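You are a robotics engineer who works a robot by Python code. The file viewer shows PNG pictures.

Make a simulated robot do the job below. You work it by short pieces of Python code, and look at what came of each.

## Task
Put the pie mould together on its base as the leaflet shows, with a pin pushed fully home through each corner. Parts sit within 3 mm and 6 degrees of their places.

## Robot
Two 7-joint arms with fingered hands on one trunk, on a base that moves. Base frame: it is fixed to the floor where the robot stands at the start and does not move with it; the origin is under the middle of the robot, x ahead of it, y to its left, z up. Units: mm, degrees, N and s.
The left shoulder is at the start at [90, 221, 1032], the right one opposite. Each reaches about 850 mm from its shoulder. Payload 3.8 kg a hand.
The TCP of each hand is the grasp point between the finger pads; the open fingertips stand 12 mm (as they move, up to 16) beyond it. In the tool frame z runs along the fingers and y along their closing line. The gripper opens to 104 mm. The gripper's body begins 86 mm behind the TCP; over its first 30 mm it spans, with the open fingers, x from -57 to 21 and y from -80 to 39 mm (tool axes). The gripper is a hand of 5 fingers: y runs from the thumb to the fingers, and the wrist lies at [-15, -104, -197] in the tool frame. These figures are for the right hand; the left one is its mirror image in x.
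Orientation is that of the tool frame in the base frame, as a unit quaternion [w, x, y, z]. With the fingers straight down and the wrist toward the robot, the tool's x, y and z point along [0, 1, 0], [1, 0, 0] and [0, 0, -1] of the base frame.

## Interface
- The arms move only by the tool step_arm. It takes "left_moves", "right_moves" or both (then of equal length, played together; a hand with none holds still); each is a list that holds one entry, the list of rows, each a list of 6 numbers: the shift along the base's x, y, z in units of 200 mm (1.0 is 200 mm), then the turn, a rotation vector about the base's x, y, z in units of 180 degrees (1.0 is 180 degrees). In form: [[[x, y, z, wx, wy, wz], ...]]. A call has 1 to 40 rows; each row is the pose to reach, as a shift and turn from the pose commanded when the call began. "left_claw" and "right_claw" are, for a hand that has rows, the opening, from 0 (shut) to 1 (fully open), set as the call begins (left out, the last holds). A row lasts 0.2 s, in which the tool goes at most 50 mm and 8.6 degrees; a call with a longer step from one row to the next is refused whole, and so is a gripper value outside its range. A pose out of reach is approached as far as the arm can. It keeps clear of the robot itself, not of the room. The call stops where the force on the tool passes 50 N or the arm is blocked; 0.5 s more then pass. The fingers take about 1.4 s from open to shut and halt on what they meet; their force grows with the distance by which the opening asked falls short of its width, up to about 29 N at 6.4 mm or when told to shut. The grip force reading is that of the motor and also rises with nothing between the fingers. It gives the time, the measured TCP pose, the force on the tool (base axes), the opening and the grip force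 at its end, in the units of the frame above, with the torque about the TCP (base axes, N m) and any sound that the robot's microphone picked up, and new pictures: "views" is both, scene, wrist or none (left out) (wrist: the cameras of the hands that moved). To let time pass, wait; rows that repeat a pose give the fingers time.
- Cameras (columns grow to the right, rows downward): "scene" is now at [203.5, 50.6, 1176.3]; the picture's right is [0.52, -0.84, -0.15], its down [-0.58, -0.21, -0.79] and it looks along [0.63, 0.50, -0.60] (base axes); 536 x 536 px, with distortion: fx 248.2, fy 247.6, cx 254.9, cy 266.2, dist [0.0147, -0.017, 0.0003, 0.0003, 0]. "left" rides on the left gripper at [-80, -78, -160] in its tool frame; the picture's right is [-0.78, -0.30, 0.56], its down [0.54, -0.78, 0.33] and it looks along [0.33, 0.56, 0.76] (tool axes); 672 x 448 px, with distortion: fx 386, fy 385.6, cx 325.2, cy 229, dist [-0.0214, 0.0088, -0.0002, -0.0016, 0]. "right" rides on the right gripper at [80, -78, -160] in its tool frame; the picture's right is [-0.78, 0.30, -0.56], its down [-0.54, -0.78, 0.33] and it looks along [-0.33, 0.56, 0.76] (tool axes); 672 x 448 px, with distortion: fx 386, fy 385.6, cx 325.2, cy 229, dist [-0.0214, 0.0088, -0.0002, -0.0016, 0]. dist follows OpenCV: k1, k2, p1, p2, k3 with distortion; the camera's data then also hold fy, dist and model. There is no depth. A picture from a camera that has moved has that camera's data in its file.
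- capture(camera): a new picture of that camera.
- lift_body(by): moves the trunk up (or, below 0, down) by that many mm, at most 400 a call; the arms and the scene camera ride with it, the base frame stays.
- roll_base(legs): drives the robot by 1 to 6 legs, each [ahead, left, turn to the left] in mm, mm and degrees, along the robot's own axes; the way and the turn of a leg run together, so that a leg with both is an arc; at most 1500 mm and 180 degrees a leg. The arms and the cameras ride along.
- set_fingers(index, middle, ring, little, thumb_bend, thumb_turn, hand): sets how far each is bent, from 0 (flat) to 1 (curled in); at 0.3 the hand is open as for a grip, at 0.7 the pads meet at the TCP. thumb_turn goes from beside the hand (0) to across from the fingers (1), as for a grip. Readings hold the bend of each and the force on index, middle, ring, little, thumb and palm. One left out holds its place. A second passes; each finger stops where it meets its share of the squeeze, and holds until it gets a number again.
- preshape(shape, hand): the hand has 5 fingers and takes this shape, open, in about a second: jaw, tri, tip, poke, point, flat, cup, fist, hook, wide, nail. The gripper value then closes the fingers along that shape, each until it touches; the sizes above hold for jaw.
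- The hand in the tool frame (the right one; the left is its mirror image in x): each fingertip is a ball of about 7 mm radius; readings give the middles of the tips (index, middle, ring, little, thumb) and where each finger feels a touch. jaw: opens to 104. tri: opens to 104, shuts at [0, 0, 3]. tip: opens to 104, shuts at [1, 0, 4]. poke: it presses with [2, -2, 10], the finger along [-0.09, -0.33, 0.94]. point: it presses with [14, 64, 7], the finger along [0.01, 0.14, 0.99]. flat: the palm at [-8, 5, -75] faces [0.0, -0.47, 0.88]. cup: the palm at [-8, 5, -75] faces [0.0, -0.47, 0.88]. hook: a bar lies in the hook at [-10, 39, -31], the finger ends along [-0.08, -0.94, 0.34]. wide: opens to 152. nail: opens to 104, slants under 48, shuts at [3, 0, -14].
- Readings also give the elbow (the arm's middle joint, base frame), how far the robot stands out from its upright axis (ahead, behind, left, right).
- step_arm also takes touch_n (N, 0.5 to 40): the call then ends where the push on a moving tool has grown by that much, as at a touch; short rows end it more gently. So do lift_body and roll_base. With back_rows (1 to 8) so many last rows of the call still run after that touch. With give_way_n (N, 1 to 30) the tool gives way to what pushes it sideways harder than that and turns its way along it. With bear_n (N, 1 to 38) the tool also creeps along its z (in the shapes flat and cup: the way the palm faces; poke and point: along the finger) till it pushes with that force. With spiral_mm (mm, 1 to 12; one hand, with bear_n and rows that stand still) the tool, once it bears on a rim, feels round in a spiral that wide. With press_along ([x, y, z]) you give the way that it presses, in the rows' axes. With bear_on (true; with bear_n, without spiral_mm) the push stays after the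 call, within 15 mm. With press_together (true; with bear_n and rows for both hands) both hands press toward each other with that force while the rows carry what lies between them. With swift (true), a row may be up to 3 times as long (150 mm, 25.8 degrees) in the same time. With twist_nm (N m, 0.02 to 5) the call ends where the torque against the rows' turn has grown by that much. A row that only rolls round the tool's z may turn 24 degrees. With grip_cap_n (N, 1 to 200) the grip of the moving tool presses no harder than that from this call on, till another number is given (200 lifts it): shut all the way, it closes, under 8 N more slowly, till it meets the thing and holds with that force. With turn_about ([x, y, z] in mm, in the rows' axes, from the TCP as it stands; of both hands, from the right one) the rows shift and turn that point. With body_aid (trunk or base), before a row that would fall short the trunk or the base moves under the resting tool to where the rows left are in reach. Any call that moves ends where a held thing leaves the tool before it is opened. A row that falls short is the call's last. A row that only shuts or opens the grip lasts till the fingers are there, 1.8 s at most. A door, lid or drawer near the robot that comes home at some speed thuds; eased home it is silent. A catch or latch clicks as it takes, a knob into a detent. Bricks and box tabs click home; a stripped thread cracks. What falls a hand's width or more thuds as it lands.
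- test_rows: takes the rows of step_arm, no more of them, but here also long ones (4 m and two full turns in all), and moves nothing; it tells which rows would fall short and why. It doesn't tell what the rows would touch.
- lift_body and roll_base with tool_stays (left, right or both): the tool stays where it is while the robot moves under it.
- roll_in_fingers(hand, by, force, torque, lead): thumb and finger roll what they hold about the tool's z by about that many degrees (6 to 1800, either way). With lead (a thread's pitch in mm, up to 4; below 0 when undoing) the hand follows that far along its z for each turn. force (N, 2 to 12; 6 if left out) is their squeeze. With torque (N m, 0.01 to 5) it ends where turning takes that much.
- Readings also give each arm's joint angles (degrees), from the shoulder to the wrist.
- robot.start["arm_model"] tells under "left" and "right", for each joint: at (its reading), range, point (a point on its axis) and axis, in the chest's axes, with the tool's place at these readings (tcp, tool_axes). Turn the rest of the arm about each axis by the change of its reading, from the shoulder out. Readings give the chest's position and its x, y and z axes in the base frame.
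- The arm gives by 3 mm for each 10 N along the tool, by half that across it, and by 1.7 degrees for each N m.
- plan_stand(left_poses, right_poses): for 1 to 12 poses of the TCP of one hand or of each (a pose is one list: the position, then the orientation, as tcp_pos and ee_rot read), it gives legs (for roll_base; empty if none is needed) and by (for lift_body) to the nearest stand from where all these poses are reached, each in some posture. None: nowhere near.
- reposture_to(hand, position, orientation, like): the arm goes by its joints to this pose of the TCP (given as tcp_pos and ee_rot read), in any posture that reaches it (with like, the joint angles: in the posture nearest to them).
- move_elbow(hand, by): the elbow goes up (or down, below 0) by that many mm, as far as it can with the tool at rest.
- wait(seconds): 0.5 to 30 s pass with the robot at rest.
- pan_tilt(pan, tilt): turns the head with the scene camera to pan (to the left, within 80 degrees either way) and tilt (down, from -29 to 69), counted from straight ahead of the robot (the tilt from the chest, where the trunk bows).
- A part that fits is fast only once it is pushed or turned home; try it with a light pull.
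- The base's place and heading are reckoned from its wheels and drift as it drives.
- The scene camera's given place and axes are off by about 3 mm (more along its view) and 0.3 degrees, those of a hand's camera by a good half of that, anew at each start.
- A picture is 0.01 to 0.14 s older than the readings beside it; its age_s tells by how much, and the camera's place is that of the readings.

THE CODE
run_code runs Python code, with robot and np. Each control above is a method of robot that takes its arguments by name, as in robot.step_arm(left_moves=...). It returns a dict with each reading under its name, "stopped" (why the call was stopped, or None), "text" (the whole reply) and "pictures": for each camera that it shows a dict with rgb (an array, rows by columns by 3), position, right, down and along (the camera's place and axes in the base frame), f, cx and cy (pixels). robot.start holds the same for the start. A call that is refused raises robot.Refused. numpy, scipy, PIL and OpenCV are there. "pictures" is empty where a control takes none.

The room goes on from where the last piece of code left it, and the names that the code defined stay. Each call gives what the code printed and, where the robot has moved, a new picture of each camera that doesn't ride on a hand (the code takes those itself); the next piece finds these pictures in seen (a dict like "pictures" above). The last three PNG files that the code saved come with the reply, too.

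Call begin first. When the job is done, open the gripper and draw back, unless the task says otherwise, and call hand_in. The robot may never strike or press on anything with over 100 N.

Request:
begin()

```text
The code runs in /workdir/runs/start0.
time_s: 0.0
left_tcp_pos: [354.2, 417.7, 1138.1]
left_ee_rot: [0.001, 0.707, 0.707, 0.001]
left_force: [0.0, -0.2, 0.6]
left_moment: [-0.02, 0.01, 0.0]
left_gripper_width: 103.8
left_finger_force: 0.1
left_shape: jaw
left_bend: [0.3, 0.3, 0.3, 0.3, 0.3, 0.97]
left_finger forces: [0.0, 0.1, 0.0, 0.0, 0.0, 0.0]
left_fingertips: [[-6.1, 58.0, 2.6], [10.9, 59.2, 4.0], [27.5, 60.5, 0.0], [43.3, 57.9, -19.7], [1.2, -58.9, 2.1]]
left_joint angles: [29.8, 88.5, 49.4, 110.5, 98.3, -114.6, 21.3]
left_elbow: [103.8, 514.9, 1054.2]
right_tcp_pos: [461.6, 29.7, 1168.0]
right_ee_rot: [0.0, 0.707, 0.707, 0.0]
right_force: [-0.4, 0.5, 1.1]
right_moment: [-0.01, 0.01, -0.01]
right_gripper_width: 103.7
right_finger_force: 0.2
right_shape: jaw
right_bend: [0.3, 0.3, 0.3, 0.3, 0.3, 0.97]
right_finger forces: [0.1, 0.1, 0.0, 0.0, 0.1, 0.1]
right_fingertips: [[6.2, 58.1, 3.1], [-11.1, 59.5, 3.7], [-28.2, 59.5, 0.2], [-42.2, 56.9, -18.1], [0.5, -59.0, 1.9]]
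right_joint angles: [135.4, 12.7, -62.7, 88.0, -99.6, 114.9, -108.8]
right_elbow: [336.1, -262.3, 1184.3]
trunk travel left (down, up): [-125.0, 331.0]
robot x, y, heading: [0.5, 2.5, -0.0]
stands out: [537.0, 316.0, 575.0, 332.0]
chest position: [52.7, -0.1, 1043.4]
chest axes: [[0.9593, 0.0, -0.2825], [0.0, 1.0, -0.0001], [0.2825, 0.0001, 0.9593]]
head pan, tilt: [33.0, 23.2]
at 0 s; pictures: scene
```

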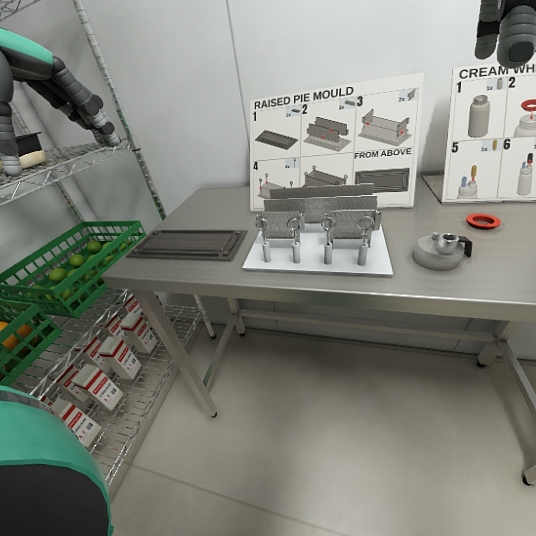

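```python
import numpy as np, cv2, json
from PIL import Image
print(robot.start.keys())
print(robot.start['arm_model'])
def save(p,name,scale=1,crop=None):
    im=Image.fromarray(p['rgb'])
    if crop: im=im.crop(crop)
    if scale!=1: im=im.resize((int(im.width*scale),int(im.height*scale)),Image.LANCZOS)
    im.save(name)
r=robot.capture(camera='scene'); print(r['text'])
p=r['pictures']['scene']; print({k:v for k,v in p.items() if k!='rgb'})
save(p,'a.png',4,(230,60,440,290))
r=robot.capture(camera='left'); save(r['pictures']['left'],'l.png')
r=robot.capture(camera='right'); save(r['pictures']['right'],'r.png')
```

```text
dict_keys(['stopped', 'text', 'time_s', 'left_tcp_pos', 'left_ee_rot', 'left_force', 'left_moment', 'left_gripper_width', 'left_finger_force', 'left_shape', 'left_bend', 'left_finger forces', 'left_fingertips', 'left_joint angles', 'left_elbow', 'right_tcp_pos', 'right_ee_rot', 'right_force', 'right_moment', 'right_gripper_width', 'right_finger_force', 'right_shape', 'right_bend', 'right_finger forces', 'right_fingertips', 'right_joint angles', 'right_elbow', 'trunk travel left (down, up)', 'robot x, y, heading', 'stands out', 'chest position', 'chest axes', 'head pan, tilt', 'pictures', 'arm_model'])
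{'left': {'at': [29.8, 88.5, 49.44, 110.47, 98.27, -114.6, 21.34], 'range': [[-66.0, 170.0], [-23.0, 147.0], [-147.0, 147.0], [2.0, 144.0], [-164.0, 164.0], [-115.0, 115.0], [-172.0, 172.0]], 'point': [[39.6, 151.9, 0.2], [39.6, 221.0, 0.2], [40.8, 308.5, -1.8], [48.9, 513.5, 22.7], [69.1, 506.6, 129.6], [107.1, 432.8, 336.6], [151.2, 432.8, 303.8]], 'axis': [[0.0, -1.0, -0.0001], [0.8676, 0.0, 0.4972], [-0.013, -0.9997, 0.0225], [0.9824, -0.0169, -0.1863], [-0.1703, 0.3311, -0.9281], [-0.2178, -0.9312, -0.2922], [-0.8029, 0.0007, 0.5961]], 'slides': [False, False, False, False, False, False, False], 'tcp': [263.0, 417.7, 176.9], 'tool_axes': [[0.0009, 1.0, 0.0], [0.9593, -0.0009, 0.2825], [0.2825, -0.0003, -0.9593]]}, 'right': {'at': [135.39, 12.73, -62.72, 87.96, -99.56, 114.92, -108.78], 'range': [[-66.0, 170.0], [-23.0, 147.0], [-147.0, 147.0], [2.0, 144.0], [-164.0, 164.0], [-115.0, 115.0], [-172.0, 172.0]], 'point': [[39.7, -152.2, 0.2], [39.7, -221.2, 0.2], [99.7, -240.5, 61.0], [234.1, -260.0, 216.6], [237.2, -177.3, 287.7], [200.6, 14.2, 396.0], [244.7, 14.2, 363.2]], 'axis': [[0.0, -1.0, -0.0001], [0.7121, 0.0001, -0.7021], [0.6848, -0.2205, 0.6946], [-0.7038, -0.4471, 0.552], [-0.1643, 0.8585, 0.4858], [-0.5647, 0.322, -0.7599], [0.8027, 0.0003, -0.5964]], 'slides': [False, False, False, False, False, False, False], 'tcp': [356.5, 29.2, 236.3], 'tool_axes': [[-0.0002, 1.0, 0.0001], [0.9594, 0.0002, 0.2822], [0.2822, 0.0002, -0.9594]]}}
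taken
{'position': array([ 203.5,   50.6, 1176.3]), 'right': array([ 0.5228, -0.8384, -0.1539]), 'down': array([-0.5762, -0.2146, -0.7886]), 'along': array([ 0.6282,  0.501 , -0.5953]), 'f': 248.2, 'cx': 254.9, 'cy': 266.2, 'fy': 247.6, 'dist': array([ 0.0147, -0.017 ,  0.0003,  0.0003,  0.    ]), 'model': 'radial', 'age_s': 0.045}
at 0 s; pictures: a.png, l.png, r.png
```

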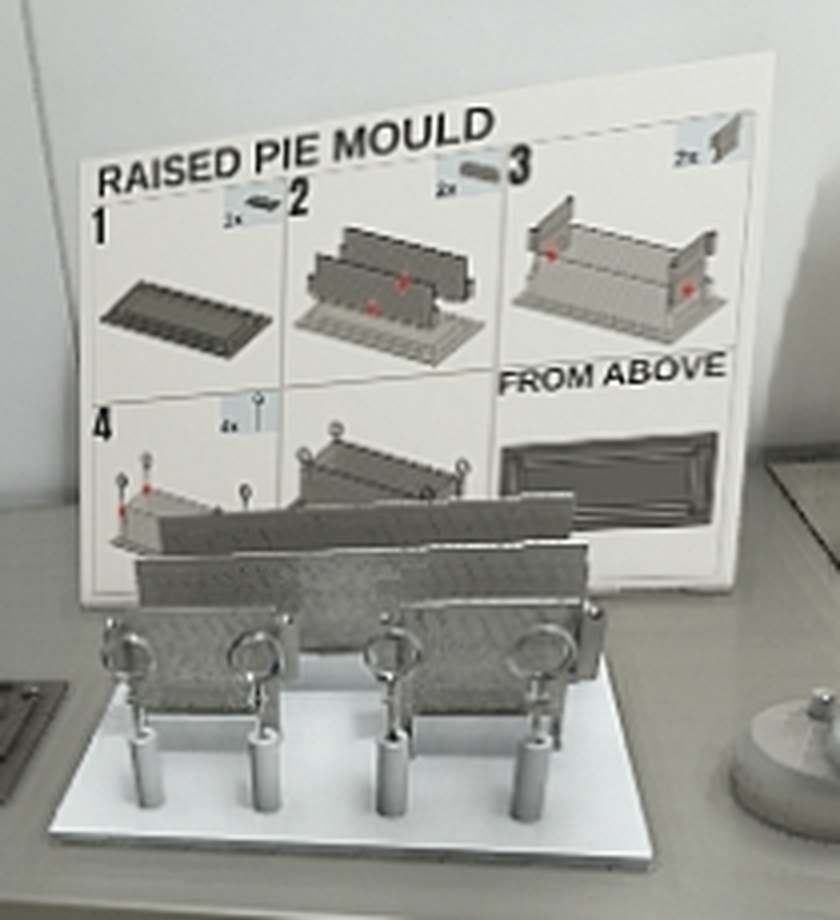

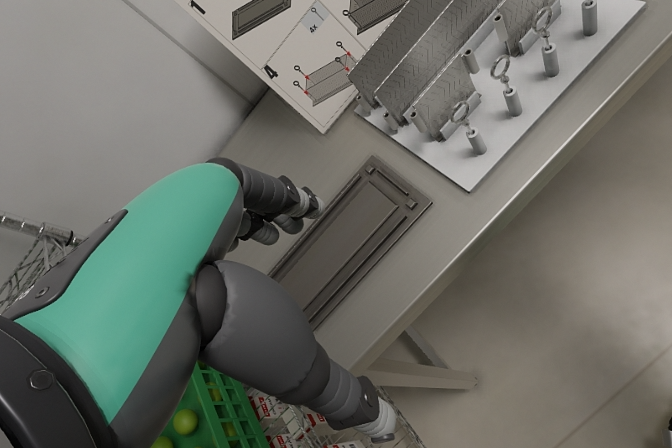

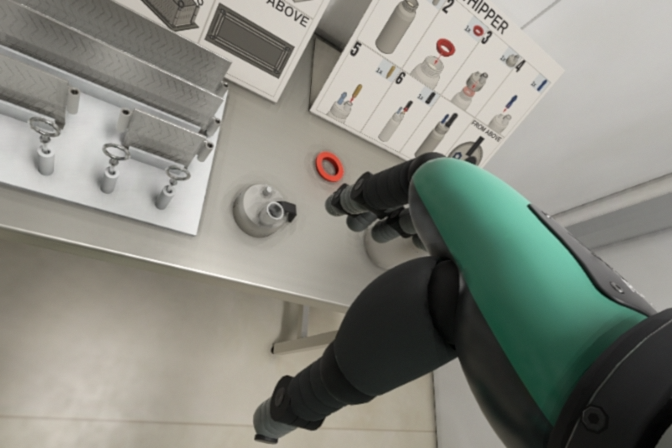

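```python
from scipy.spatial.transform import Rotation as Rot
import pickle
np.set_printoptions(precision=1,suppress=True,linewidth=150)
PICS={}
def Kd(p):
    return np.array([[p['f'],0,p['cx']],[0,p.get('fy',p['f']),p['cy']],[0,0,1.]]), np.array(p['dist'],float)
def Rc(p): return np.array([p['right'],p['down'],p['along']]).T
def ray(p,u,v):
    K,d=Kd(p); xy=cv2.undistortPoints(np.array([[[u,v]]],float),K,d)[0,0]
    w=Rc(p)@np.array([xy[0],xy[1],1.]); return np.array(p['position'],float),w/np.linalg.norm(w)
def onz(p,u,v,z):
    o,w=ray(p,u,v); return o+w*(z-o[2])/w[2]
def onplane(p,u,v,pt,n):
    o,w=ray(p,u,v); return o+w*np.dot(np.array(pt)-o,n)/np.dot(w,n)
def tri(*obs):
    A=np.zeros((3,3));b=np.zeros(3);rs=[]
    for p,u,v in obs:
        o,w=ray(p,u,v);M=np.eye(3)-np.outer(w,w);A+=M;b+=M@o;rs.append((o,M))
    X=np.linalg.solve(A,b); return X,np.array([np.linalg.norm(M@(X-o)) for o,M in rs])
def proj(p,X):
    X=np.atleast_2d(np.array(X,float)); c=(X-np.array(p['position']))@Rc(p)
    K,d=Kd(p); uv,_=cv2.projectPoints(c,np.zeros(3),np.zeros(3),K,d); return uv[:,0,:].squeeze()
def cap(cam,name=None):
    p=robot.capture(camera=cam)['pictures'][cam]
    if name: PICS[name]=p
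    return p
def zoom(p,box,name,scale=4,marks=None,grid=True,gamma=1.0):
    x0,y0,x1,y1=[int(b) for b in box]
    H,W=p['rgb'].shape[:2]
    x0=max(x0,0);y0=max(y0,0);x1=min(x1,W);y1=min(y1,H)
    im=p['rgb'][y0:y1,x0:x1]
    if gamma!=1: im=(255*(im/255.)**gamma).astype(np.uint8)
    im=cv2.resize(im,None,fx=scale,fy=scale,interpolation=cv2.INTER_CUBIC).copy()
    f=lambda u,v:(int(round((u-x0+.5)*scale-.5)),int(round((v-y0+.5)*scale-.5)))
    if grid:
        st=10 if scale>=5 else (20 if scale>=2.5 else 50)
        for u in range((x0//st+1)*st,x1,st):
            a=f(u,y0)[0]; cv2.line(im,(a,0),(a,8),(255,255,0),1); cv2.putText(im,str(u),(a-12,20),0,0.38,(255,255,0),1)
        for v in range((y0//st+1)*st,y1,st):
            a=f(x0,v)[1]; cv2.line(im,(0,a),(8,a),(255,255,0),1); cv2.putText(im,str(v),(10,a+4),0,0.38,(255,255,0),1)
        for u in range((x0//st+1)*st,x1,st):
            for v in range((y0//st+1)*st,y1,st):
                cv2.circle(im,f(u,v),1,(0,255,255),-1)
    if marks is not None:
        for m in np.atleast_2d(marks): cv2.drawMarker(im,f(*m),(255,0,0),cv2.MARKER_CROSS,9,1)
    Image.fromarray(im).save(name)
s0=cap('scene','s0');l0=cap('left','l0');r0=cap('right','r0')
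print(tri((s0,242.5,268),(l0,470,191)))
print(tri((s0,392.5,274.5),(r0,197,235),(l0,646,3)))
print(tri((s0,246.5,231),(l0,371.5,154)))
print(tri((s0,231,260),(l0,433,203)))
zoom(l0,(260,0,672,340),'a.png',3)
zoom(r0,(0,0,330,260),'b.png',3)
```

```text
(array([514.4, 331.5, 868.5]), array([0.5, 0.5]))
(array([603.1,  65.6, 861.5]), array([1.4, 2.8, 2.1]))
(array([654.8, 414.2, 866.1]), array([1.3, 1.3]))
(array([530.4, 375.2, 866.2]), array([0.5, 0.5]))
at 0 s; pictures: a.png, b.png
```

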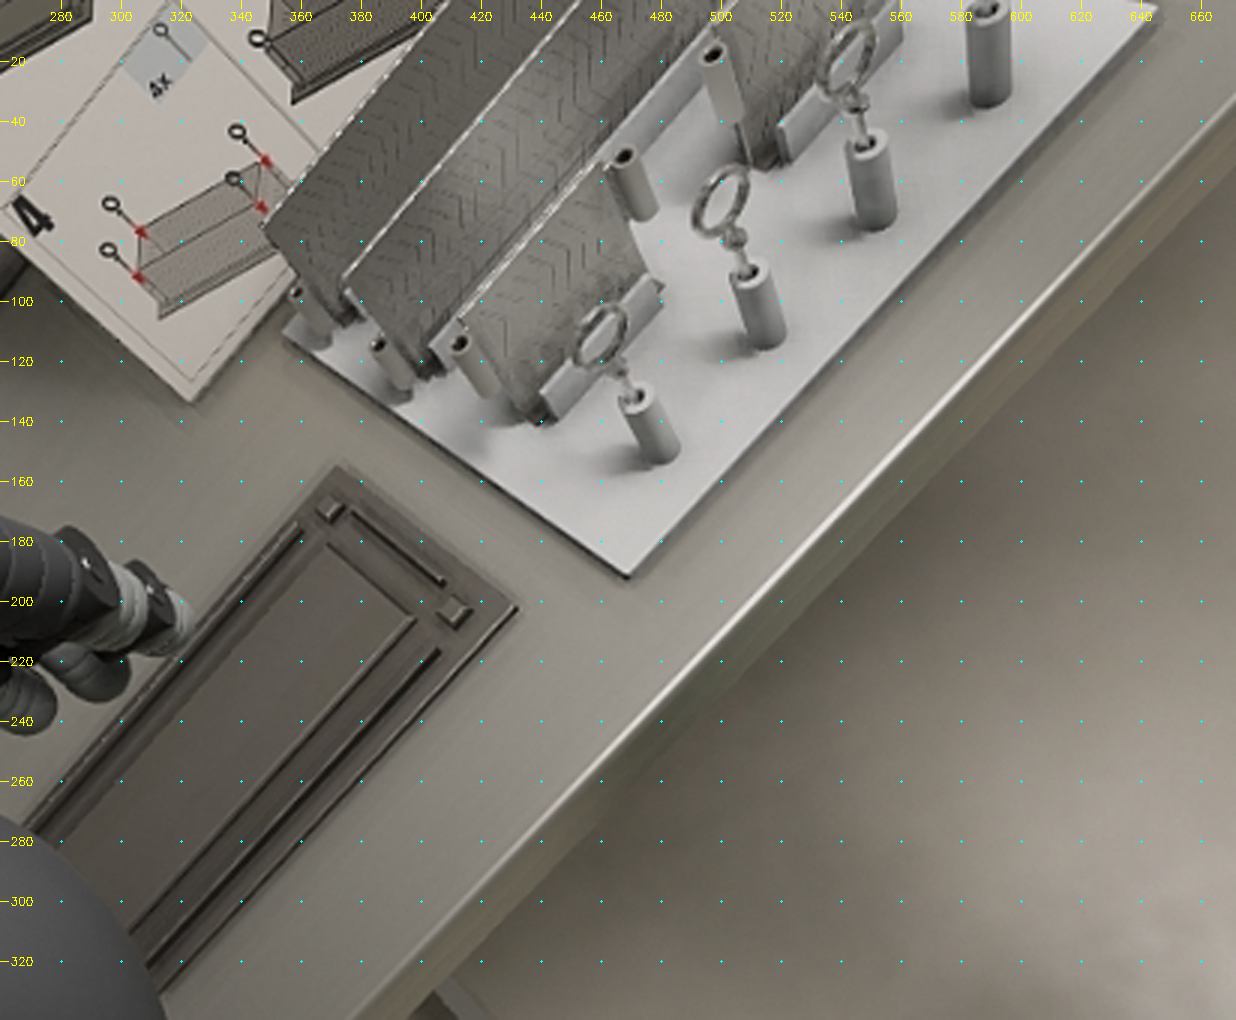

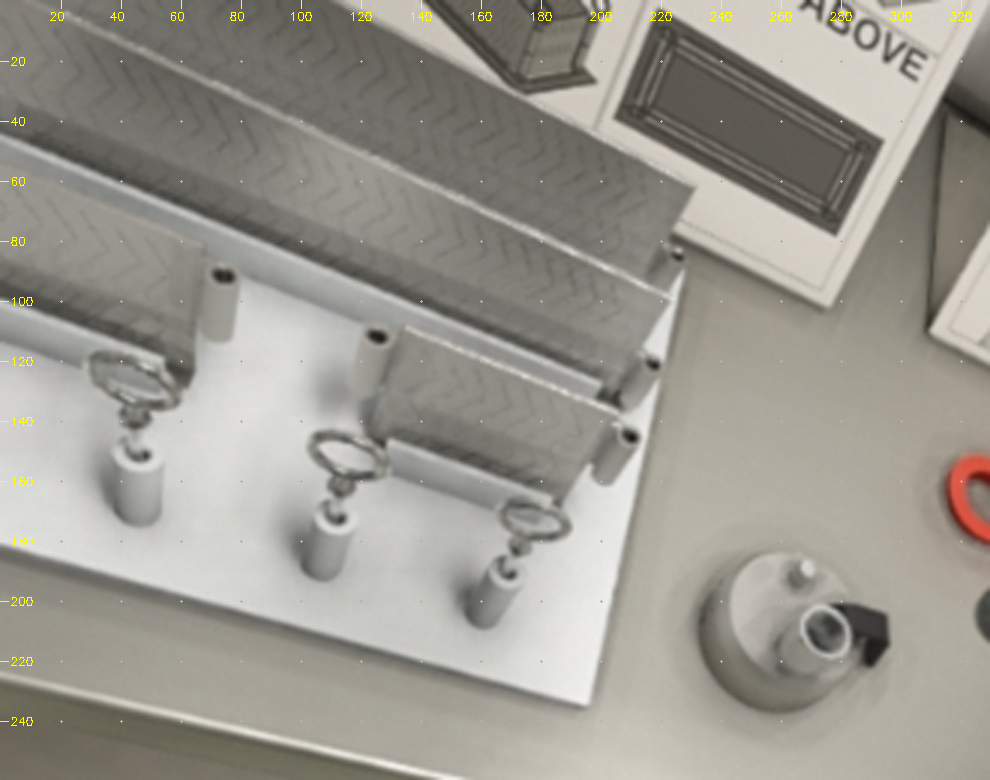

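```python
r=robot.pan_tilt(pan=75,tilt=25); PICS['s_l']=r['pictures']['scene']; save(PICS['s_l'],'a.png',1.8)
r=robot.pan_tilt(pan=60,tilt=60); PICS['s_ld']=r['pictures']['scene']; save(PICS['s_ld'],'b.png',1.8)
r=robot.pan_tilt(pan=-30,tilt=30); PICS['s_r']=r['pictures']['scene']; save(PICS['s_r'],'c.png',1.8)
r=robot.pan_tilt(pan=33,tilt=15)
```

```text
at 7 s; pictures: scene, a.png, b.png, c.png
```

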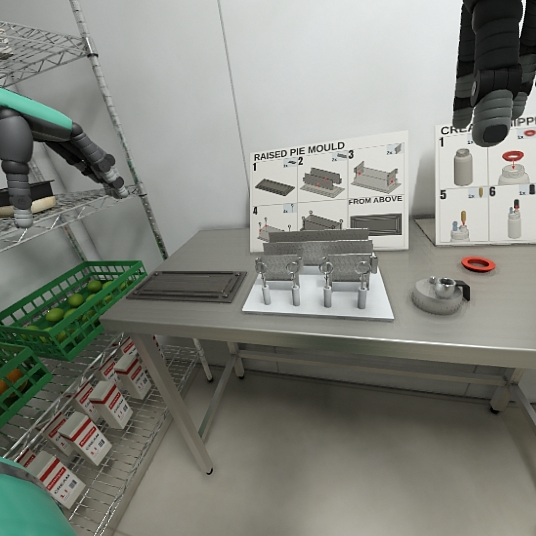

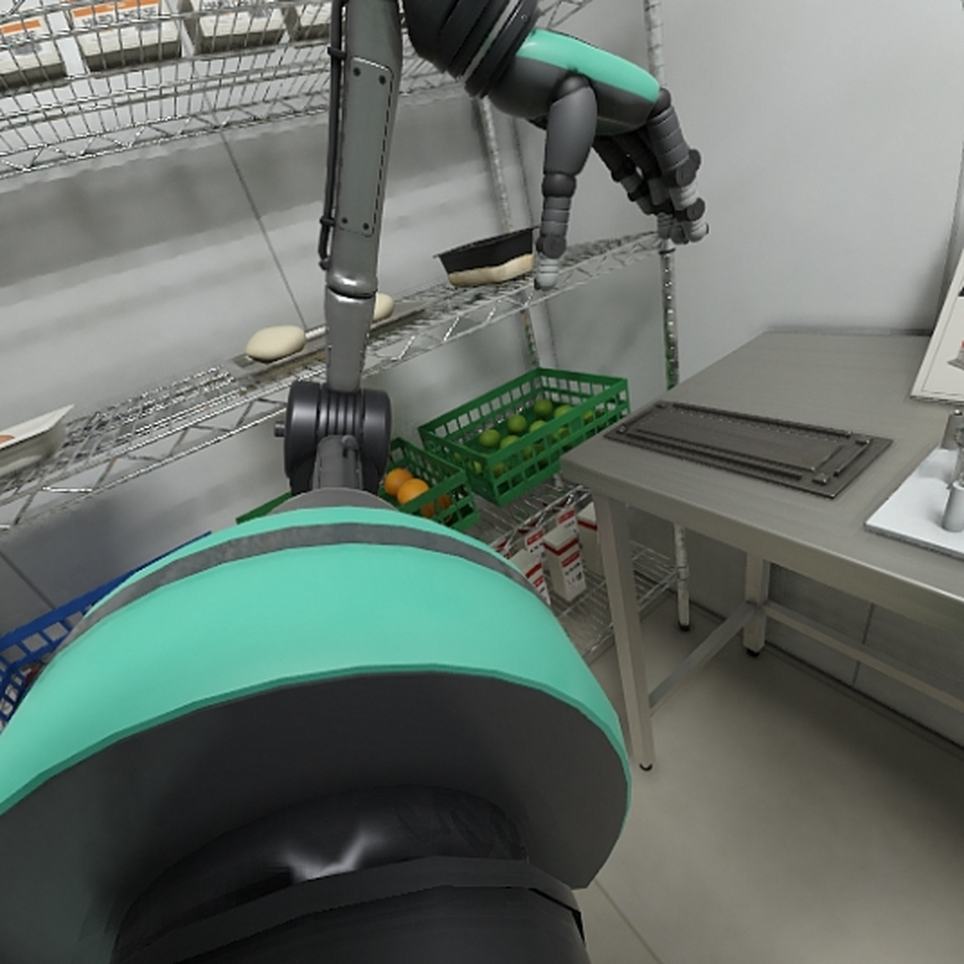

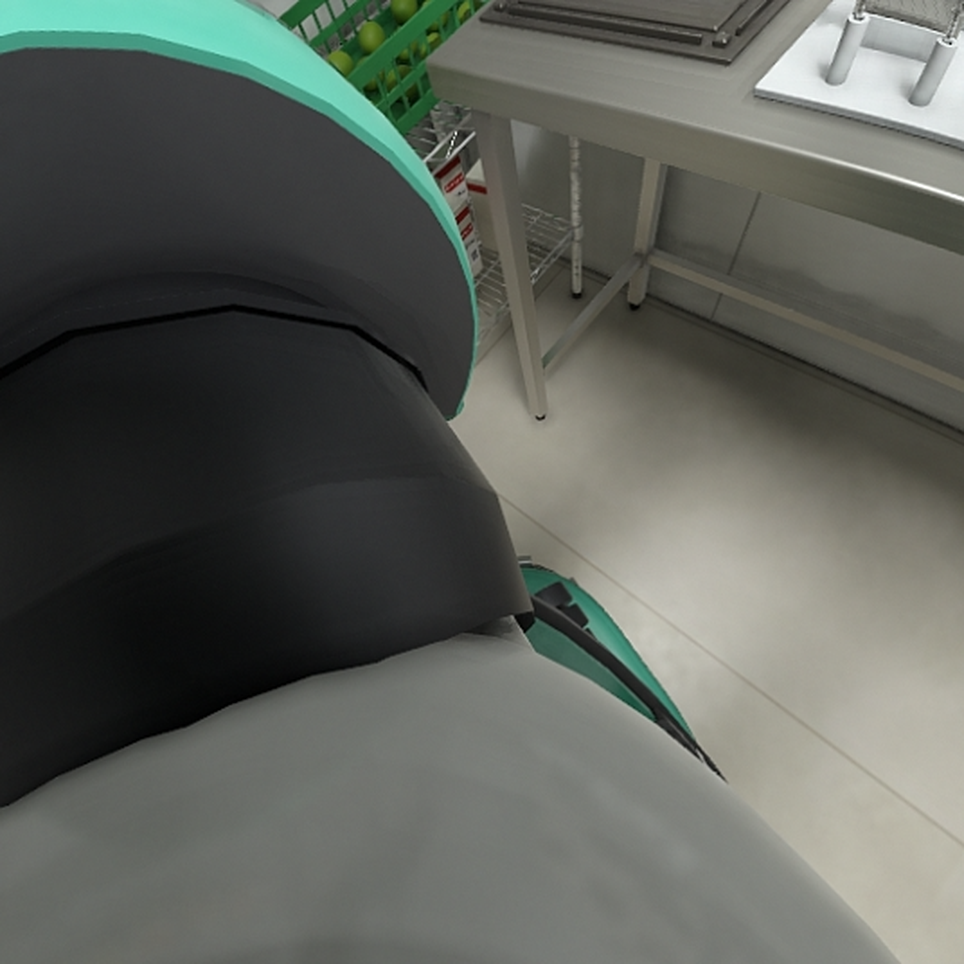

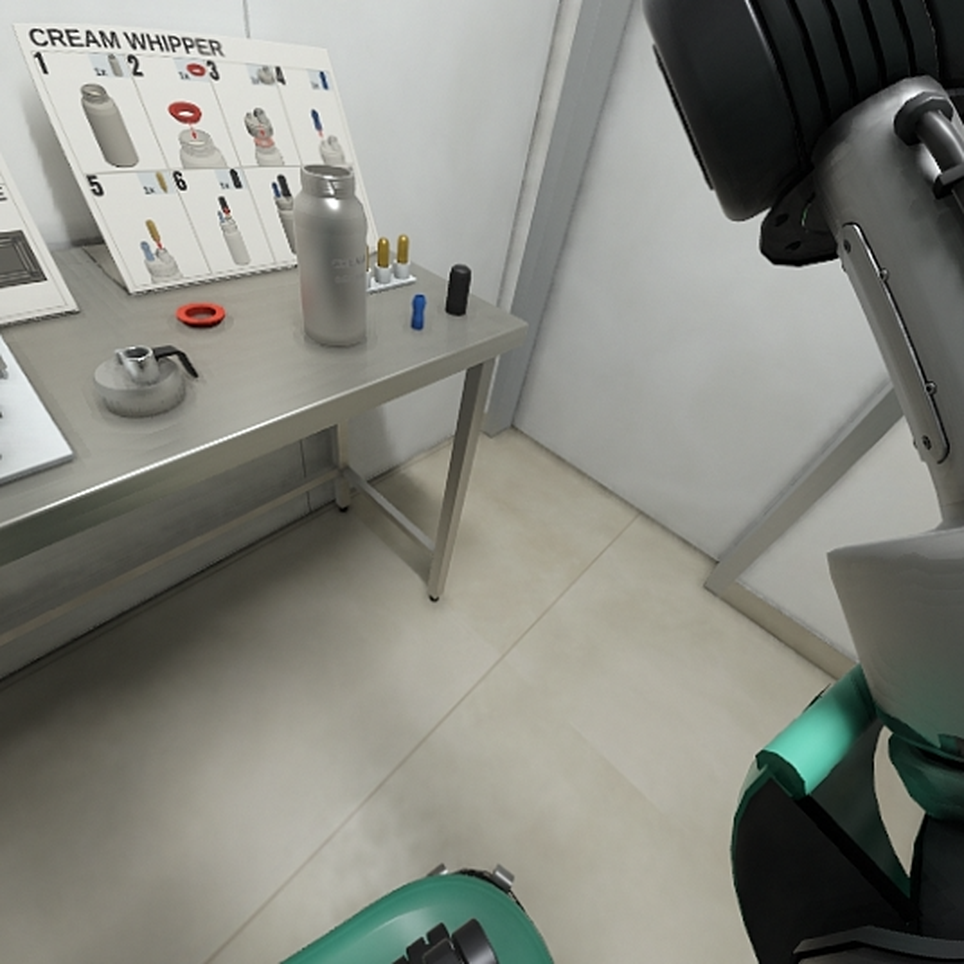

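```python
sl=PICS['s_l'];sld=PICS['s_ld'];sr=PICS['s_r']
ZT=862
A=onz(sl,562/1.8,458/1.8,ZT); B=onz(sr,528/1.8,323/1.8,ZT); print(A,B,np.degrees(np.arctan2(*(A-B)[:2][::-1])))
TH=np.radians(18.5)
def T(X): 
    X=np.array(X,float); c,s=np.cos(TH),np.sin(TH); return np.stack([c*X[...,0]+s*X[...,1],-s*X[...,0]+c*X[...,1],X[...,2]],-1)
print('table',T(A),T(B),T(onz(sl,765/1.8,332/1.8,ZT)))
for uv in [(605,436),(835,498),(892,440),(661,402)]: print('base',T(onz(sl,uv[0]/1.8,uv[1]/1.8,865)))
print('shelf post foot',T(onz(sl,684/1.8,628/1.8,0)),'table leg',T(onz(sl,646/1.8,768/1.8,0)),T(onz(sl,752/1.8,654/1.8,0)))
print(T(onz(sld,541/1.8,418/1.8,0)),T(onz(sld,577/1.8,296/1.8,0)))
print('shelf', T(tri((sl,668/1.8,232/1.8),(s0,131,143))[0]))
print('leaflet', T(onz(s0,251,212,ZT)),T(onz(s0,414,209,ZT)))
print('bottle',T(onz(sr,335/1.8,330/1.8,ZT)), T(onz(sr,140/1.8,395/1.8,ZT)))
print(robot.wait(seconds=0.5)['text'])
```

```text
[374.1 639.8 862. ] [ 732.7 -517.3  862. ] 107.22050078846485
table [557.8 488.  862. ] [ 530.7 -723.1  862. ] [1093.7  478.   862. ]
base [633.5 472.1 865. ]
base [623.5 181.9 865. ]
base [754.4 180.9 865. ]
base [761.1 467.3 865. ]
shelf post foot [1003.9  617.6    0. ] table leg [600.1 452.7   0. ] [1040.6  445.1    0. ]
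[607.3 454.2   0. ] [1011.1  617.7    0. ]
shelf [ 856.8  507.  1093.1]
leaflet [871.2 204.3 862. ] [ 849.4 -221.2  862. ]
bottle [ 667.6 -450.6  862. ] [ 654.5 -199.7  862. ]
time_s: 7.2
left_tcp_pos: [354.2, 417.7, 1138.1]
left_ee_rot: [0.001, 0.708, 0.706, 0.001]
left_force: [-0.1, 0.2, 0.0]
left_mean force: [0.15, -0.32, -0.08]
left_moment: [-0.02, 0.01, 0.03]
left_gripper_width: 103.8
left_finger_force: 0.1
left_shape: jaw
left_bend: [0.3, 0.3, 0.3, 0.3, 0.3, 0.97]
left_finger forces: [0.0, 0.0, 0.0, 0.0, 0.0, 0.1]
left_fingertips: [[-6.1, 58.0, 2.6], [10.9, 59.2, 4.0], [27.5, 60.5, 0.0], [43.3, 57.9, -19.7], [1.2, -58.9, 2.1]]
left_joint angles: [29.8, 88.5, 49.4, 110.5, 98.3, -114.6, 21.3]
left_elbow: [103.8, 514.9, 1054.2]
right_tcp_pos: [461.6, 29.7, 1168.0]
right_ee_rot: [0.0, 0.707, 0.707, 0.0]
right_force: [-0.7, 0.1, 0.9]
right_mean force: [-0.23, -0.4, -0.25]
right_moment: [0.0, -0.01, 0.0]
right_gripper_width: 103.7
right_finger_force: 0.0
right_shape: jaw
right_bend: [0.3, 0.3, 0.3, 0.3, 0.3, 0.97]
right_finger forces: [0.1, 0.0, 0.0, 0.0, 0.1, 0.0]
right_fingertips: [[6.2, 58.1, 3.1], [-11.1, 59.5, 3.7], [-28.2, 59.5, 0.2], [-42.2, 56.9, -18.1], [0.5, -59.0, 1.9]]
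right_joint angles: [135.4, 12.7, -62.7, 88.0, -99.6, 114.9, -108.8]
right_elbow: [336.1, -262.3, 1184.3]
trunk travel left (down, up): [-125.0, 331.0]
robot x, y, heading: [0.5, 2.5, -0.0]
stands out: [537.0, 316.0, 575.0, 332.0]
chest position: [52.7, -0.1, 1043.4]
chest axes: [[0.9593, 0.0, -0.2825], [0.0, 1.0, -0.0001], [0.2825, 0.0001, 0.9593]]
head pan, tilt: [33.0, 14.9]
at 7 s; pictures: scene
```

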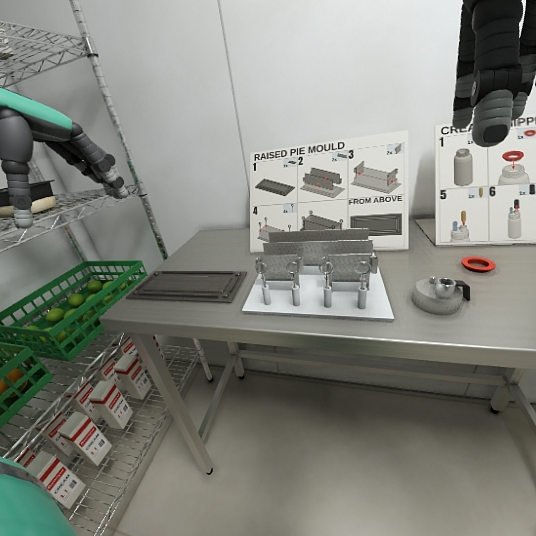

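```python
r=robot.lift_body(by=220); print(r['text'])
```

```text
time_s: 10.4
left_tcp_pos: [355.4, 418.2, 1357.2]
left_ee_rot: [0.001, 0.708, 0.706, 0.001]
left_force: [0.0, -0.2, 0.3]
left_moment: [-0.02, 0.01, -0.01]
left_gripper_width: 103.8
left_finger_force: 0.0
left_shape: jaw
left_bend: [0.3, 0.3, 0.3, 0.3, 0.3, 0.97]
left_finger forces: [0.0, 0.1, 0.0, 0.1, 0.1, 0.0]
left_fingertips: [[-6.1, 58.0, 2.6], [10.9, 59.2, 4.0], [27.5, 60.5, 0.0], [43.3, 57.9, -19.7], [1.2, -58.9, 2.1]]
left_joint angles: [27.1, 98.1, 21.4, 105.7, 100.3, -96.7, 18.6]
left_elbow: [25.0, 510.0, 1331.4]
right_tcp_pos: [463.3, 28.9, 1387.5]
right_ee_rot: [0.0, 0.707, 0.708, 0.002]
right_force: [-0.1, 0.6, -0.1]
right_moment: [0.03, 0.01, 0.0]
right_gripper_width: 103.7
right_finger_force: 0.1
right_shape: jaw
right_bend: [0.3, 0.3, 0.3, 0.3, 0.3, 0.97]
right_finger forces: [0.1, 0.0, 0.1, 0.0, 0.0, 0.0]
right_fingertips: [[6.2, 58.1, 3.1], [-11.1, 59.5, 3.7], [-28.2, 59.5, 0.2], [-42.2, 56.9, -18.1], [0.5, -59.0, 1.9]]
right_joint angles: [124.1, 13.5, -75.2, 78.9, -97.6, 102.2, -116.1]
right_elbow: [265.0, -263.3, 1430.6]
trunk travel left (down, up): [-345.0, 111.0]
robot x, y, heading: [0.6, 2.5, -0.0]
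stands out: [538.0, 316.0, 574.0, 333.0]
chest position: [-19.3, 0.1, 1272.5]
chest axes: [[0.9993, 0.0, -0.0363], [0.0, 1.0, -0.0002], [0.0363, 0.0002, 0.9993]]
head pan, tilt: [33.0, 14.9]
at 10 s; pictures: scene
```

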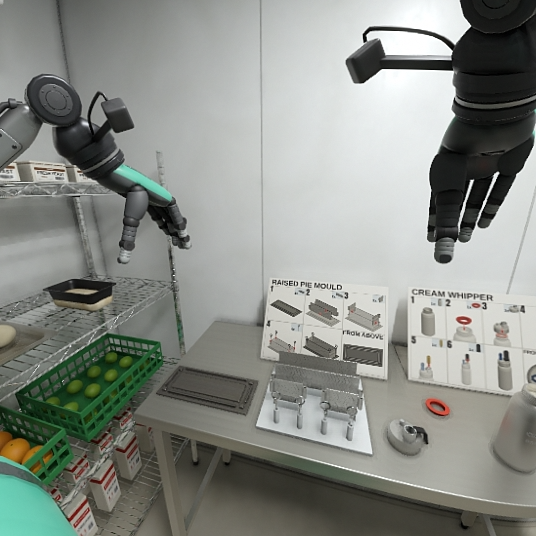

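```python
TH=np.radians(17.2)
RT=Rot.from_euler('z',TH).as_matrix()
def W(X): return np.array(X,float)@RT.T
def T(X): return np.array(X,float)@RT
LAST={}
def upd(r):
    for k,v in r.items():
        if k not in('pictures','text'): LAST[k]=v
    return r
def st(): return upd(robot.wait(seconds=0.5))
def q2R(q): return Rot.from_quat([q[1],q[2],q[3],q[0]]).as_matrix()
def R2q(R): q=Rot.from_matrix(R).as_quat(); return [float(q[3]),float(q[0]),float(q[1]),float(q[2])]
def pose(h): return np.array(LAST[h+'_tcp_pos'],float),q2R(LAST[h+'_ee_rot'])
def poseT(h): p,R=pose(h); return T(p),RT.T@R
RD=np.array([[0,1,0],[1,0,0],[0,0,-1.]]).T
def Rz(a): return Rot.from_euler('z',a,degrees=True).as_matrix()
def Rx(a): return Rot.from_euler('x',a,degrees=True).as_matrix()
def Ry(a): return Rot.from_euler('y',a,degrees=True).as_matrix()
def mkrows(h,pT,R_T=None,step=35,astep=6.5,hold=0):
    p0,R0=pose(h); d=W(pT)-p0
    rv=np.zeros(3) if R_T is None else Rot.from_matrix(RT@R_T@R0.T).as_rotvec()
    n=int(max(1,np.ceil(np.linalg.norm(d)/step),np.ceil(np.degrees(np.linalg.norm(rv))/astep)))
    rows=[list(map(float,np.r_[d/200,rv/np.pi]*(i+1)/n)) for i in range(n)]
    return rows+[rows[-1]]*hold
def brief(h='left'):
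    p,R=poseT(h); e=Rot.from_matrix(R@RD.T).as_euler('ZYX',degrees=True)
    print(h,'pT',p,'ypr',e,'F',T(LAST[h+'_force']),'M',np.round(T(LAST[h+'_moment'])*1000),'w',LAST[h+'_gripper_width'],'gf',LAST[h+'_finger_force'],'elbowT',T(LAST[h+'_elbow']),'q',LAST[h+'_joint angles'],'stopped:',LAST['stopped'])
def move(h,pT,R_T=None,step=35,astep=6.5,hold=0,claw=None,quiet=False,**kw):
    rows=mkrows(h,pT,R_T,step,astep,hold)
    assert len(rows)<=40,len(rows)
    a={h+'_moves':[rows]}
    if claw is not None: a[h+'_claw']=claw
    r=upd(robot.step_arm(**a,**kw))
    if not quiet or r['stopped']: brief(h)
    return r
def rel(h,dT,n=None,step=20,rv=(0,0,0),hold=0,claw=None,quiet=False,**kw):
    d=W(dT); rv=W(rv)
    if n is None: n=int(max(1,np.ceil(np.linalg.norm(d)/step),np.ceil(np.linalg.norm(rv)/6.5)))
    rows=[list(map(float,np.r_[d/200,rv/180]*(i+1)/n)) for i in range(n)]; rows+=[rows[-1]]*hold
    a={h+'_moves':[rows]}
    if claw is not None: a[h+'_claw']=claw
    r=upd(robot.step_arm(**a,**kw))
    if not quiet or r['stopped']: brief(h)
    return r
def test(h,pT,R_T=None):
    return robot.test_rows(**{h+'_moves':[mkrows(h,pT,R_T,45,8)]})['text']
AM=robot.start['arm_model']
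def fk(h,q):
    m=AM[h]; M=np.eye(4); pts=[]
    for i in range(7):
        a=np.array(m['axis'][i]);a=a/np.linalg.norm(a);p=np.array(m['point'][i])
        pts.append(M[:3,:3]@p+M[:3,3])
        R=Rot.from_rotvec(a*np.radians(q[i]-m['at'][i])).as_matrix()
        S=np.eye(4);S[:3,:3]=R;S[:3,3]=p-R@p; M=M@S
    return M[:3,:3]@np.array(m['tcp'])+M[:3,3], M[:3,:3]@np.array(m['tool_axes']).T, np.array(pts)
st()
C=np.array(LAST['chest axes']).T;c0=np.array(LAST['chest position'])
p,R,pts=fk('left',LAST['left_joint angles']); print(C@p+c0,LAST['left_tcp_pos'],np.round(C@R,2),pts@C.T+c0)
from scipy.optimize import least_squares
def iks(h,pc,Rc_,n=30,seed=0):
    rng=np.random.default_rng(seed);rg=np.array(AM[h]['range']);out=[]
    def f(q):
        p,R,_=fk(h,q); return np.r_[(p-pc)/10,Rot.from_matrix(R@Rc_.T).as_rotvec()*30]
    for k in range(n):
        s=least_squares(f,rng.uniform(rg[:,0]*.8+rg[:,1]*.2,rg[:,0]*.2+rg[:,1]*.8),bounds=(rg[:,0],rg[:,1]),max_nfev=40)
        if s.cost<1e-3:
            out.append((np.min(np.minimum(s.x-rg[:,0],rg[:,1]-s.x)),s.x,fk(h,s.x)[2][3]))
    return sorted(out,key=lambda a:-a[0])
import time
t=time.time()
chest=np.array([190-19,50,1272.])
for name,pt,yaw in [('mould',(693,326,945),0),('endL',(693,445,945),-90),('endR+',(693,205,945),90),('endR-',(693,205,945),-90),('rack',(780,10,945),0),('pin',(630,-90,950),0)]:
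    o=iks('left',np.array(pt)-chest,Rz(yaw)@RD,8)
    print(name,len(o))
    for a in o[:3]: print('  ',round(a[0]),a[1],a[2]+chest)
print(time.time()-t)
```

```text
[ 355.4  417.9 1358.6] [355.9, 418.4, 1358.4] [[ 0.  1.  0.]
 [ 1. -0.  0.]
 [ 0.  0. -1.]] [[  21.2  152.  1271.1]
 [  21.2  221.1 1271. ]
 [  16.1  307.8 1281.9]
 [  24.4  508.9 1328.8]
 [  99.4  503.4 1407.7]
 [ 250.7  432.9 1555.7]
 [ 283.8  432.9 1511.8]]
mould 5
   34 [ 21.9  54.7 -29.8 109.9  37.  -67.   36.5] [ 302.   500.8 1114.1]
   33 [ 10.4  20.8  -0.7 109.9  18.4 -82.    7.6] [ 289.3  374.3 1009. ]
   27 [  96.8   66.3 -120.   109.9   47.7  -44.5   65.5] [ 352.1  528.2 1274.4]
endL 2
   37 [  84.6   54.8 -108.2   51.3  -40.    77.6   74.2] [ 400.3  493.4 1245.4]
   24 [ 55.6  51.3 -49.6  51.3 -76.9  91.   82.5] [ 386.8  484.8 1175.1]
endR+ 6
   21 [  99.1   15.5 -125.7   79.8  -92.5   91.7  -28.1] [ 497.6  325.6 1301. ]
   2 [  74.4   23.1  -89.9   79.8 -123.6  112.7  -35.1] [ 480.5  358.3 1196.9]
   2 [  29.2  -20.3   -6.8   79.7  -55.2 -113.3   84.8] [ 369.3  166.2 1048.6]
endR- 4
   47 [ 81.8  46.1 -99.7  79.3 -56.2  56.8 108.1] [ 431.1  461.3 1235.8]
   40 [ 52.6  41.3 -55.   79.3 -85.2  75.1 115.1] [ 408.   445.4 1142.7]
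   32 [ 44.5  35.5 -40.5  79.3 -95.4  82.8 115.1] [ 401.2  424.9 1110.5]
rack 7
   33 [ 67.3   9.6 -79.6  70.1  33.7 -70.3  65.3] [ 482.9  291.1 1164.4]
   30 [ 59.6   7.4 -68.   70.1  24.7 -73.8  58.8] [ 469.2  281.4 1133.6]
   17 [ 41.7  -6.4 -37.5  70.1  -2.2 -77.8  38.3] [ 420.1  220.8 1072.8]
pin 6
   24 [  80.4    0.7 -101.4   89.  -137.1   80.9  -82.8] [ 497.9  245.5 1217.8]
   23 [  81.9    0.4 -102.8   89.  -135.8   80.   -81.8] [ 499.   244.  1224.6]
   21 [  74.4    1.6  -95.7   89.  -142.8   84.5  -87. ] [ 491.8  249.7 1190.8]
11.174288034439087
at 11 s; pictures: scene
```

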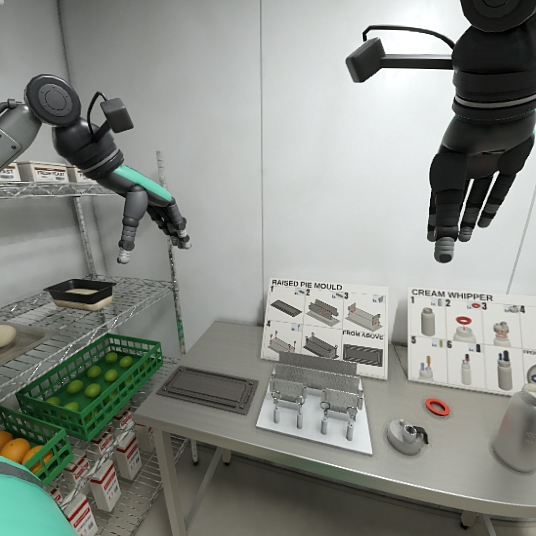

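```python
r=move('right',T([380,-230,1230]))
r=move('left',T([400,200,1150]))
print(LAST['stands out'],LAST['left_elbow'],LAST['right_elbow'])
```

```text
right pT [ 294.4 -333.1 1230.8] ypr [-17.2  -0.2  -0. ] F [ 0.6 -0.4  0.5] M [ 5. 51. 10.] w 103.7 gf 0.0 elbowT [ -45.9 -506.9 1306.5] q [104.8, 77.5, -71.5, 134.0, -97.2, 89.8, -124.4] stopped: None
left pT [ 442.4   70.  1151.3] ypr [-17.4  -0.2   0. ] F [-0.7  0.5 -0.2] M [-19.   6. -30.] w 103.8 gf 0.0 elbowT [ 217.2  406.4 1440.8] q [-13.0, 124.9, 25.6, 136.6, 81.9, -53.5, 72.0] stopped: None
[477.0, 316.0, 531.0, 569.0] [87.3, 452.4, 1440.8] [106.0, -497.8, 1306.5]
at 17 s; pictures: scene
```

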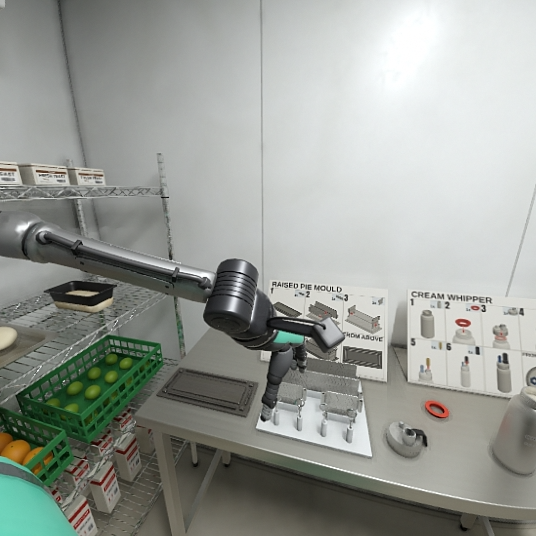

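```python
r=move('left',T([460,200,1100]))
r=upd(robot.move_elbow(hand='left',by=-350)); brief('left'); print(LAST['stands out'],LAST['left_elbow'])
r=upd(robot.move_elbow(hand='right',by=-200)); brief('right'); print(LAST['stands out'],LAST['right_elbow'])
```

```text
left pT [ 498.3   56.7 1100.1] ypr [-17.4  -0.2   0. ] F [ 0.4  0.5 -0.2] M [ 9. 29. 30.] w 103.8 gf 0.1 elbowT [ 267.6  367.2 1441.2] q [-28.8, 132.4, 27.2, 126.0, 73.4, -44.6, 76.7] stopped: None
left pT [ 498.5   56.7 1100.2] ypr [-17.4  -0.1   0.1] F [-0.6  0.5  0. ] M [  9.  29. -20.] w 103.8 gf 0.1 elbowT [ 289.1  410.1 1321.4] q [-64.2, 113.8, 68.7, 126.2, 64.4, -67.2, 66.1] stopped: None
[535.0, 316.0, 548.0, 569.0] [154.9, 477.3, 1321.4]
right pT [ 295.3 -333.7 1231.7] ypr [-17.2   0.1   0.1] F [-0.3  0.2 -0.9] M [ -6. -19.   0.] w 103.8 gf 0.1 elbowT [  31.9 -488.7 1197.2] q [56.6, 55.8, -16.9, 133.6, -112.3, 114.3, -130.8] stopped: None
[535.0, 316.0, 548.0, 537.0] [175.0, -457.4, 1197.2]
at 21 s; pictures: scene
```

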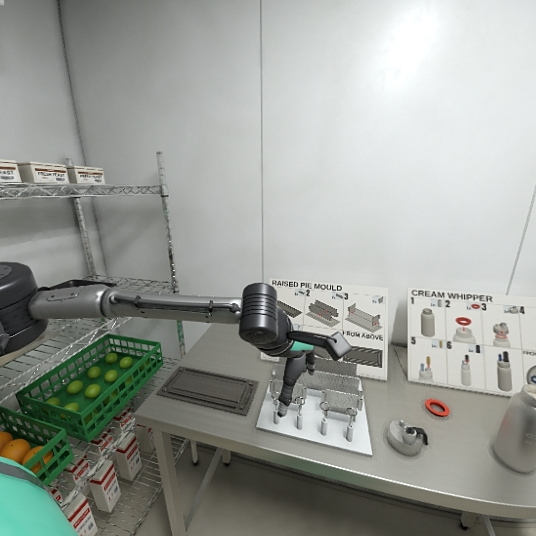

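```python
C=np.array(LAST['chest axes']).T;c0=np.array(LAST['chest position'])
tp=np.array([460,200,1100.])
o=iks('left',C.T@(tp-c0),C.T@RD,10)
for a in o: print(round(a[0]),a[1],C@a[2]+c0)
```

```text
18 [  62.4   62.6  -53.4  125.8 -126.    84.7 -124.7] [ 163.5  468.6 1211.8]
18 [ 51.2  57.3 -40.6 125.8  49.7 -90.2  51. ] [ 166.   455.7 1176.6]
1 [  29.1  -21.6    8.   125.7  -21.  -110.9  -20. ] [ 170.4  116.8 1043.3]
1 [-20.9 146.2  16.6 125.8  79.  -31.6  81.1] [ 142.1  375.5 1489.8]
0 [-20.8 146.7  16.3 125.8  79.2 -31.2  81.2] [ 141.9  373.5 1491.3]
at 21 s; pictures: none, as the robot has not moved
```

```python
r=upd(robot.reposture_to(hand='left',position=[460,200,1100],orientation=R2q(RD),like=[40,45,-30,125,42,-97,42])); brief('left'); print(LAST['stands out'],LAST['left_elbow'])
```

```text
left pT [ 498.4   54.  1100.7] ypr [-17.2   0.    0.2] F [-0.6  0.7 -0.2] M [  7. -13. -20.] w 103.8 gf 0.1 elbowT [ 292.4  369.9 1144.5] q [44.4, 51.3, -32.1, 125.7, 45.3, -95.5, 46.7] stopped: None
[537.0, 316.0, 518.0, 537.0] [170.0, 439.8, 1144.5]
at 25 s; pictures: scene
```

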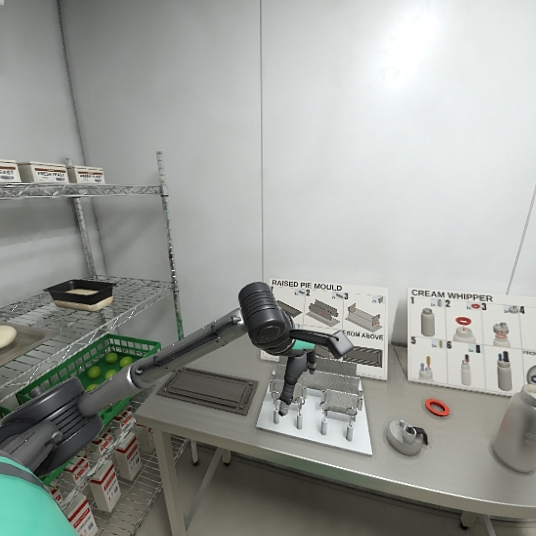

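```python
r=upd(robot.roll_base(legs=[[0,0,17.2],[190,15,0]])); print(r['stopped'],LAST['robot x, y, heading'],LAST['stands out']); brief('left');brief('right')
r=upd(robot.pan_tilt(pan=15,tilt=35))
p=cap('left','l1'); save(p,'a.png',1.5)
```

```text
None [176.1, 67.5, 17.5] [538.0, 376.0, 518.0, 537.0]
left pT [ 649.7  213.8 1099.1] ypr [ 0.2  0.3 -0. ] F [ 0.1 -0.3 -1.5] M [  6.  19. -10.] w 103.8 gf 0.0 elbowT [ 357.8  452.7 1145.1] q [44.3, 51.3, -32.0, 125.7, 45.4, -95.4, 46.8] stopped: None
right pT [ 571.  -217.2 1230.8] ypr [ 0.2 -0.1  0.1] F [ 1.1 -0.6  0.4] M [  0.   0. -30.] w 103.8 gf 0.0 elbowT [ 370.5 -442.8 1196.6] q [56.8, 55.7, -16.9, 133.6, -112.3, 114.5, -130.9] stopped: None
at 30 s; pictures: scene, a.png
```

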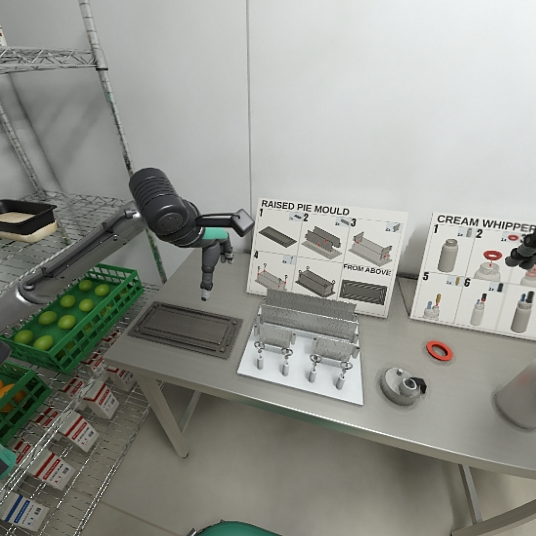

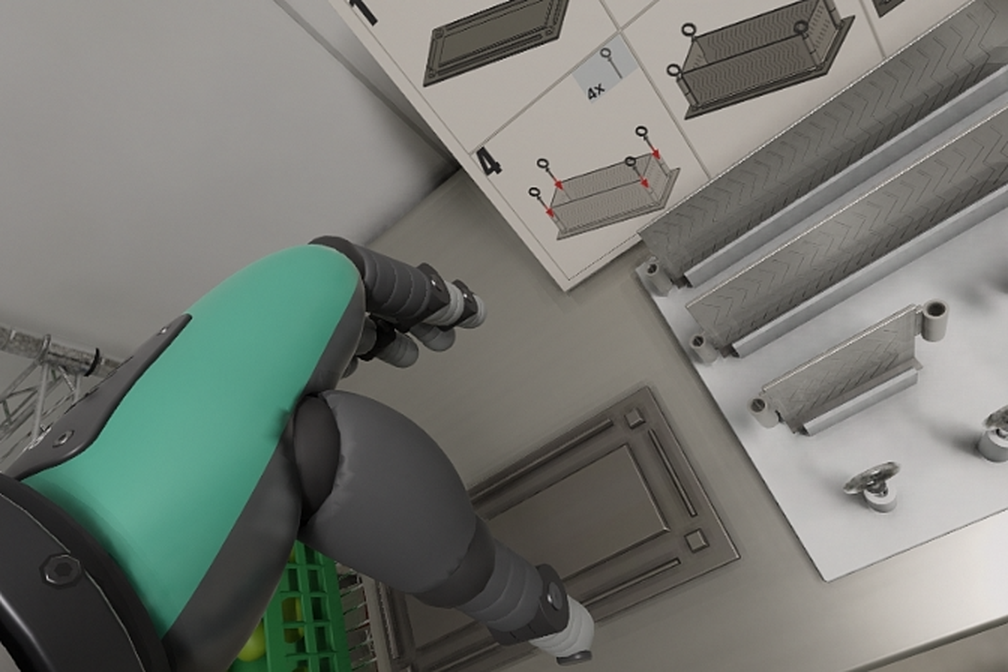

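```python
s1=cap('scene','s1'); l1=PICS['l1']
zoom(s1,(235,185,425,415),'a.png',5)
zoom(l1,(300,0,672,200),'b.png',3.5,grid=False)
zoom(l1,(400,130,672,400),'c.png',4)
```

```text
at 30 s; pictures: a.png, b.png, c.png
```

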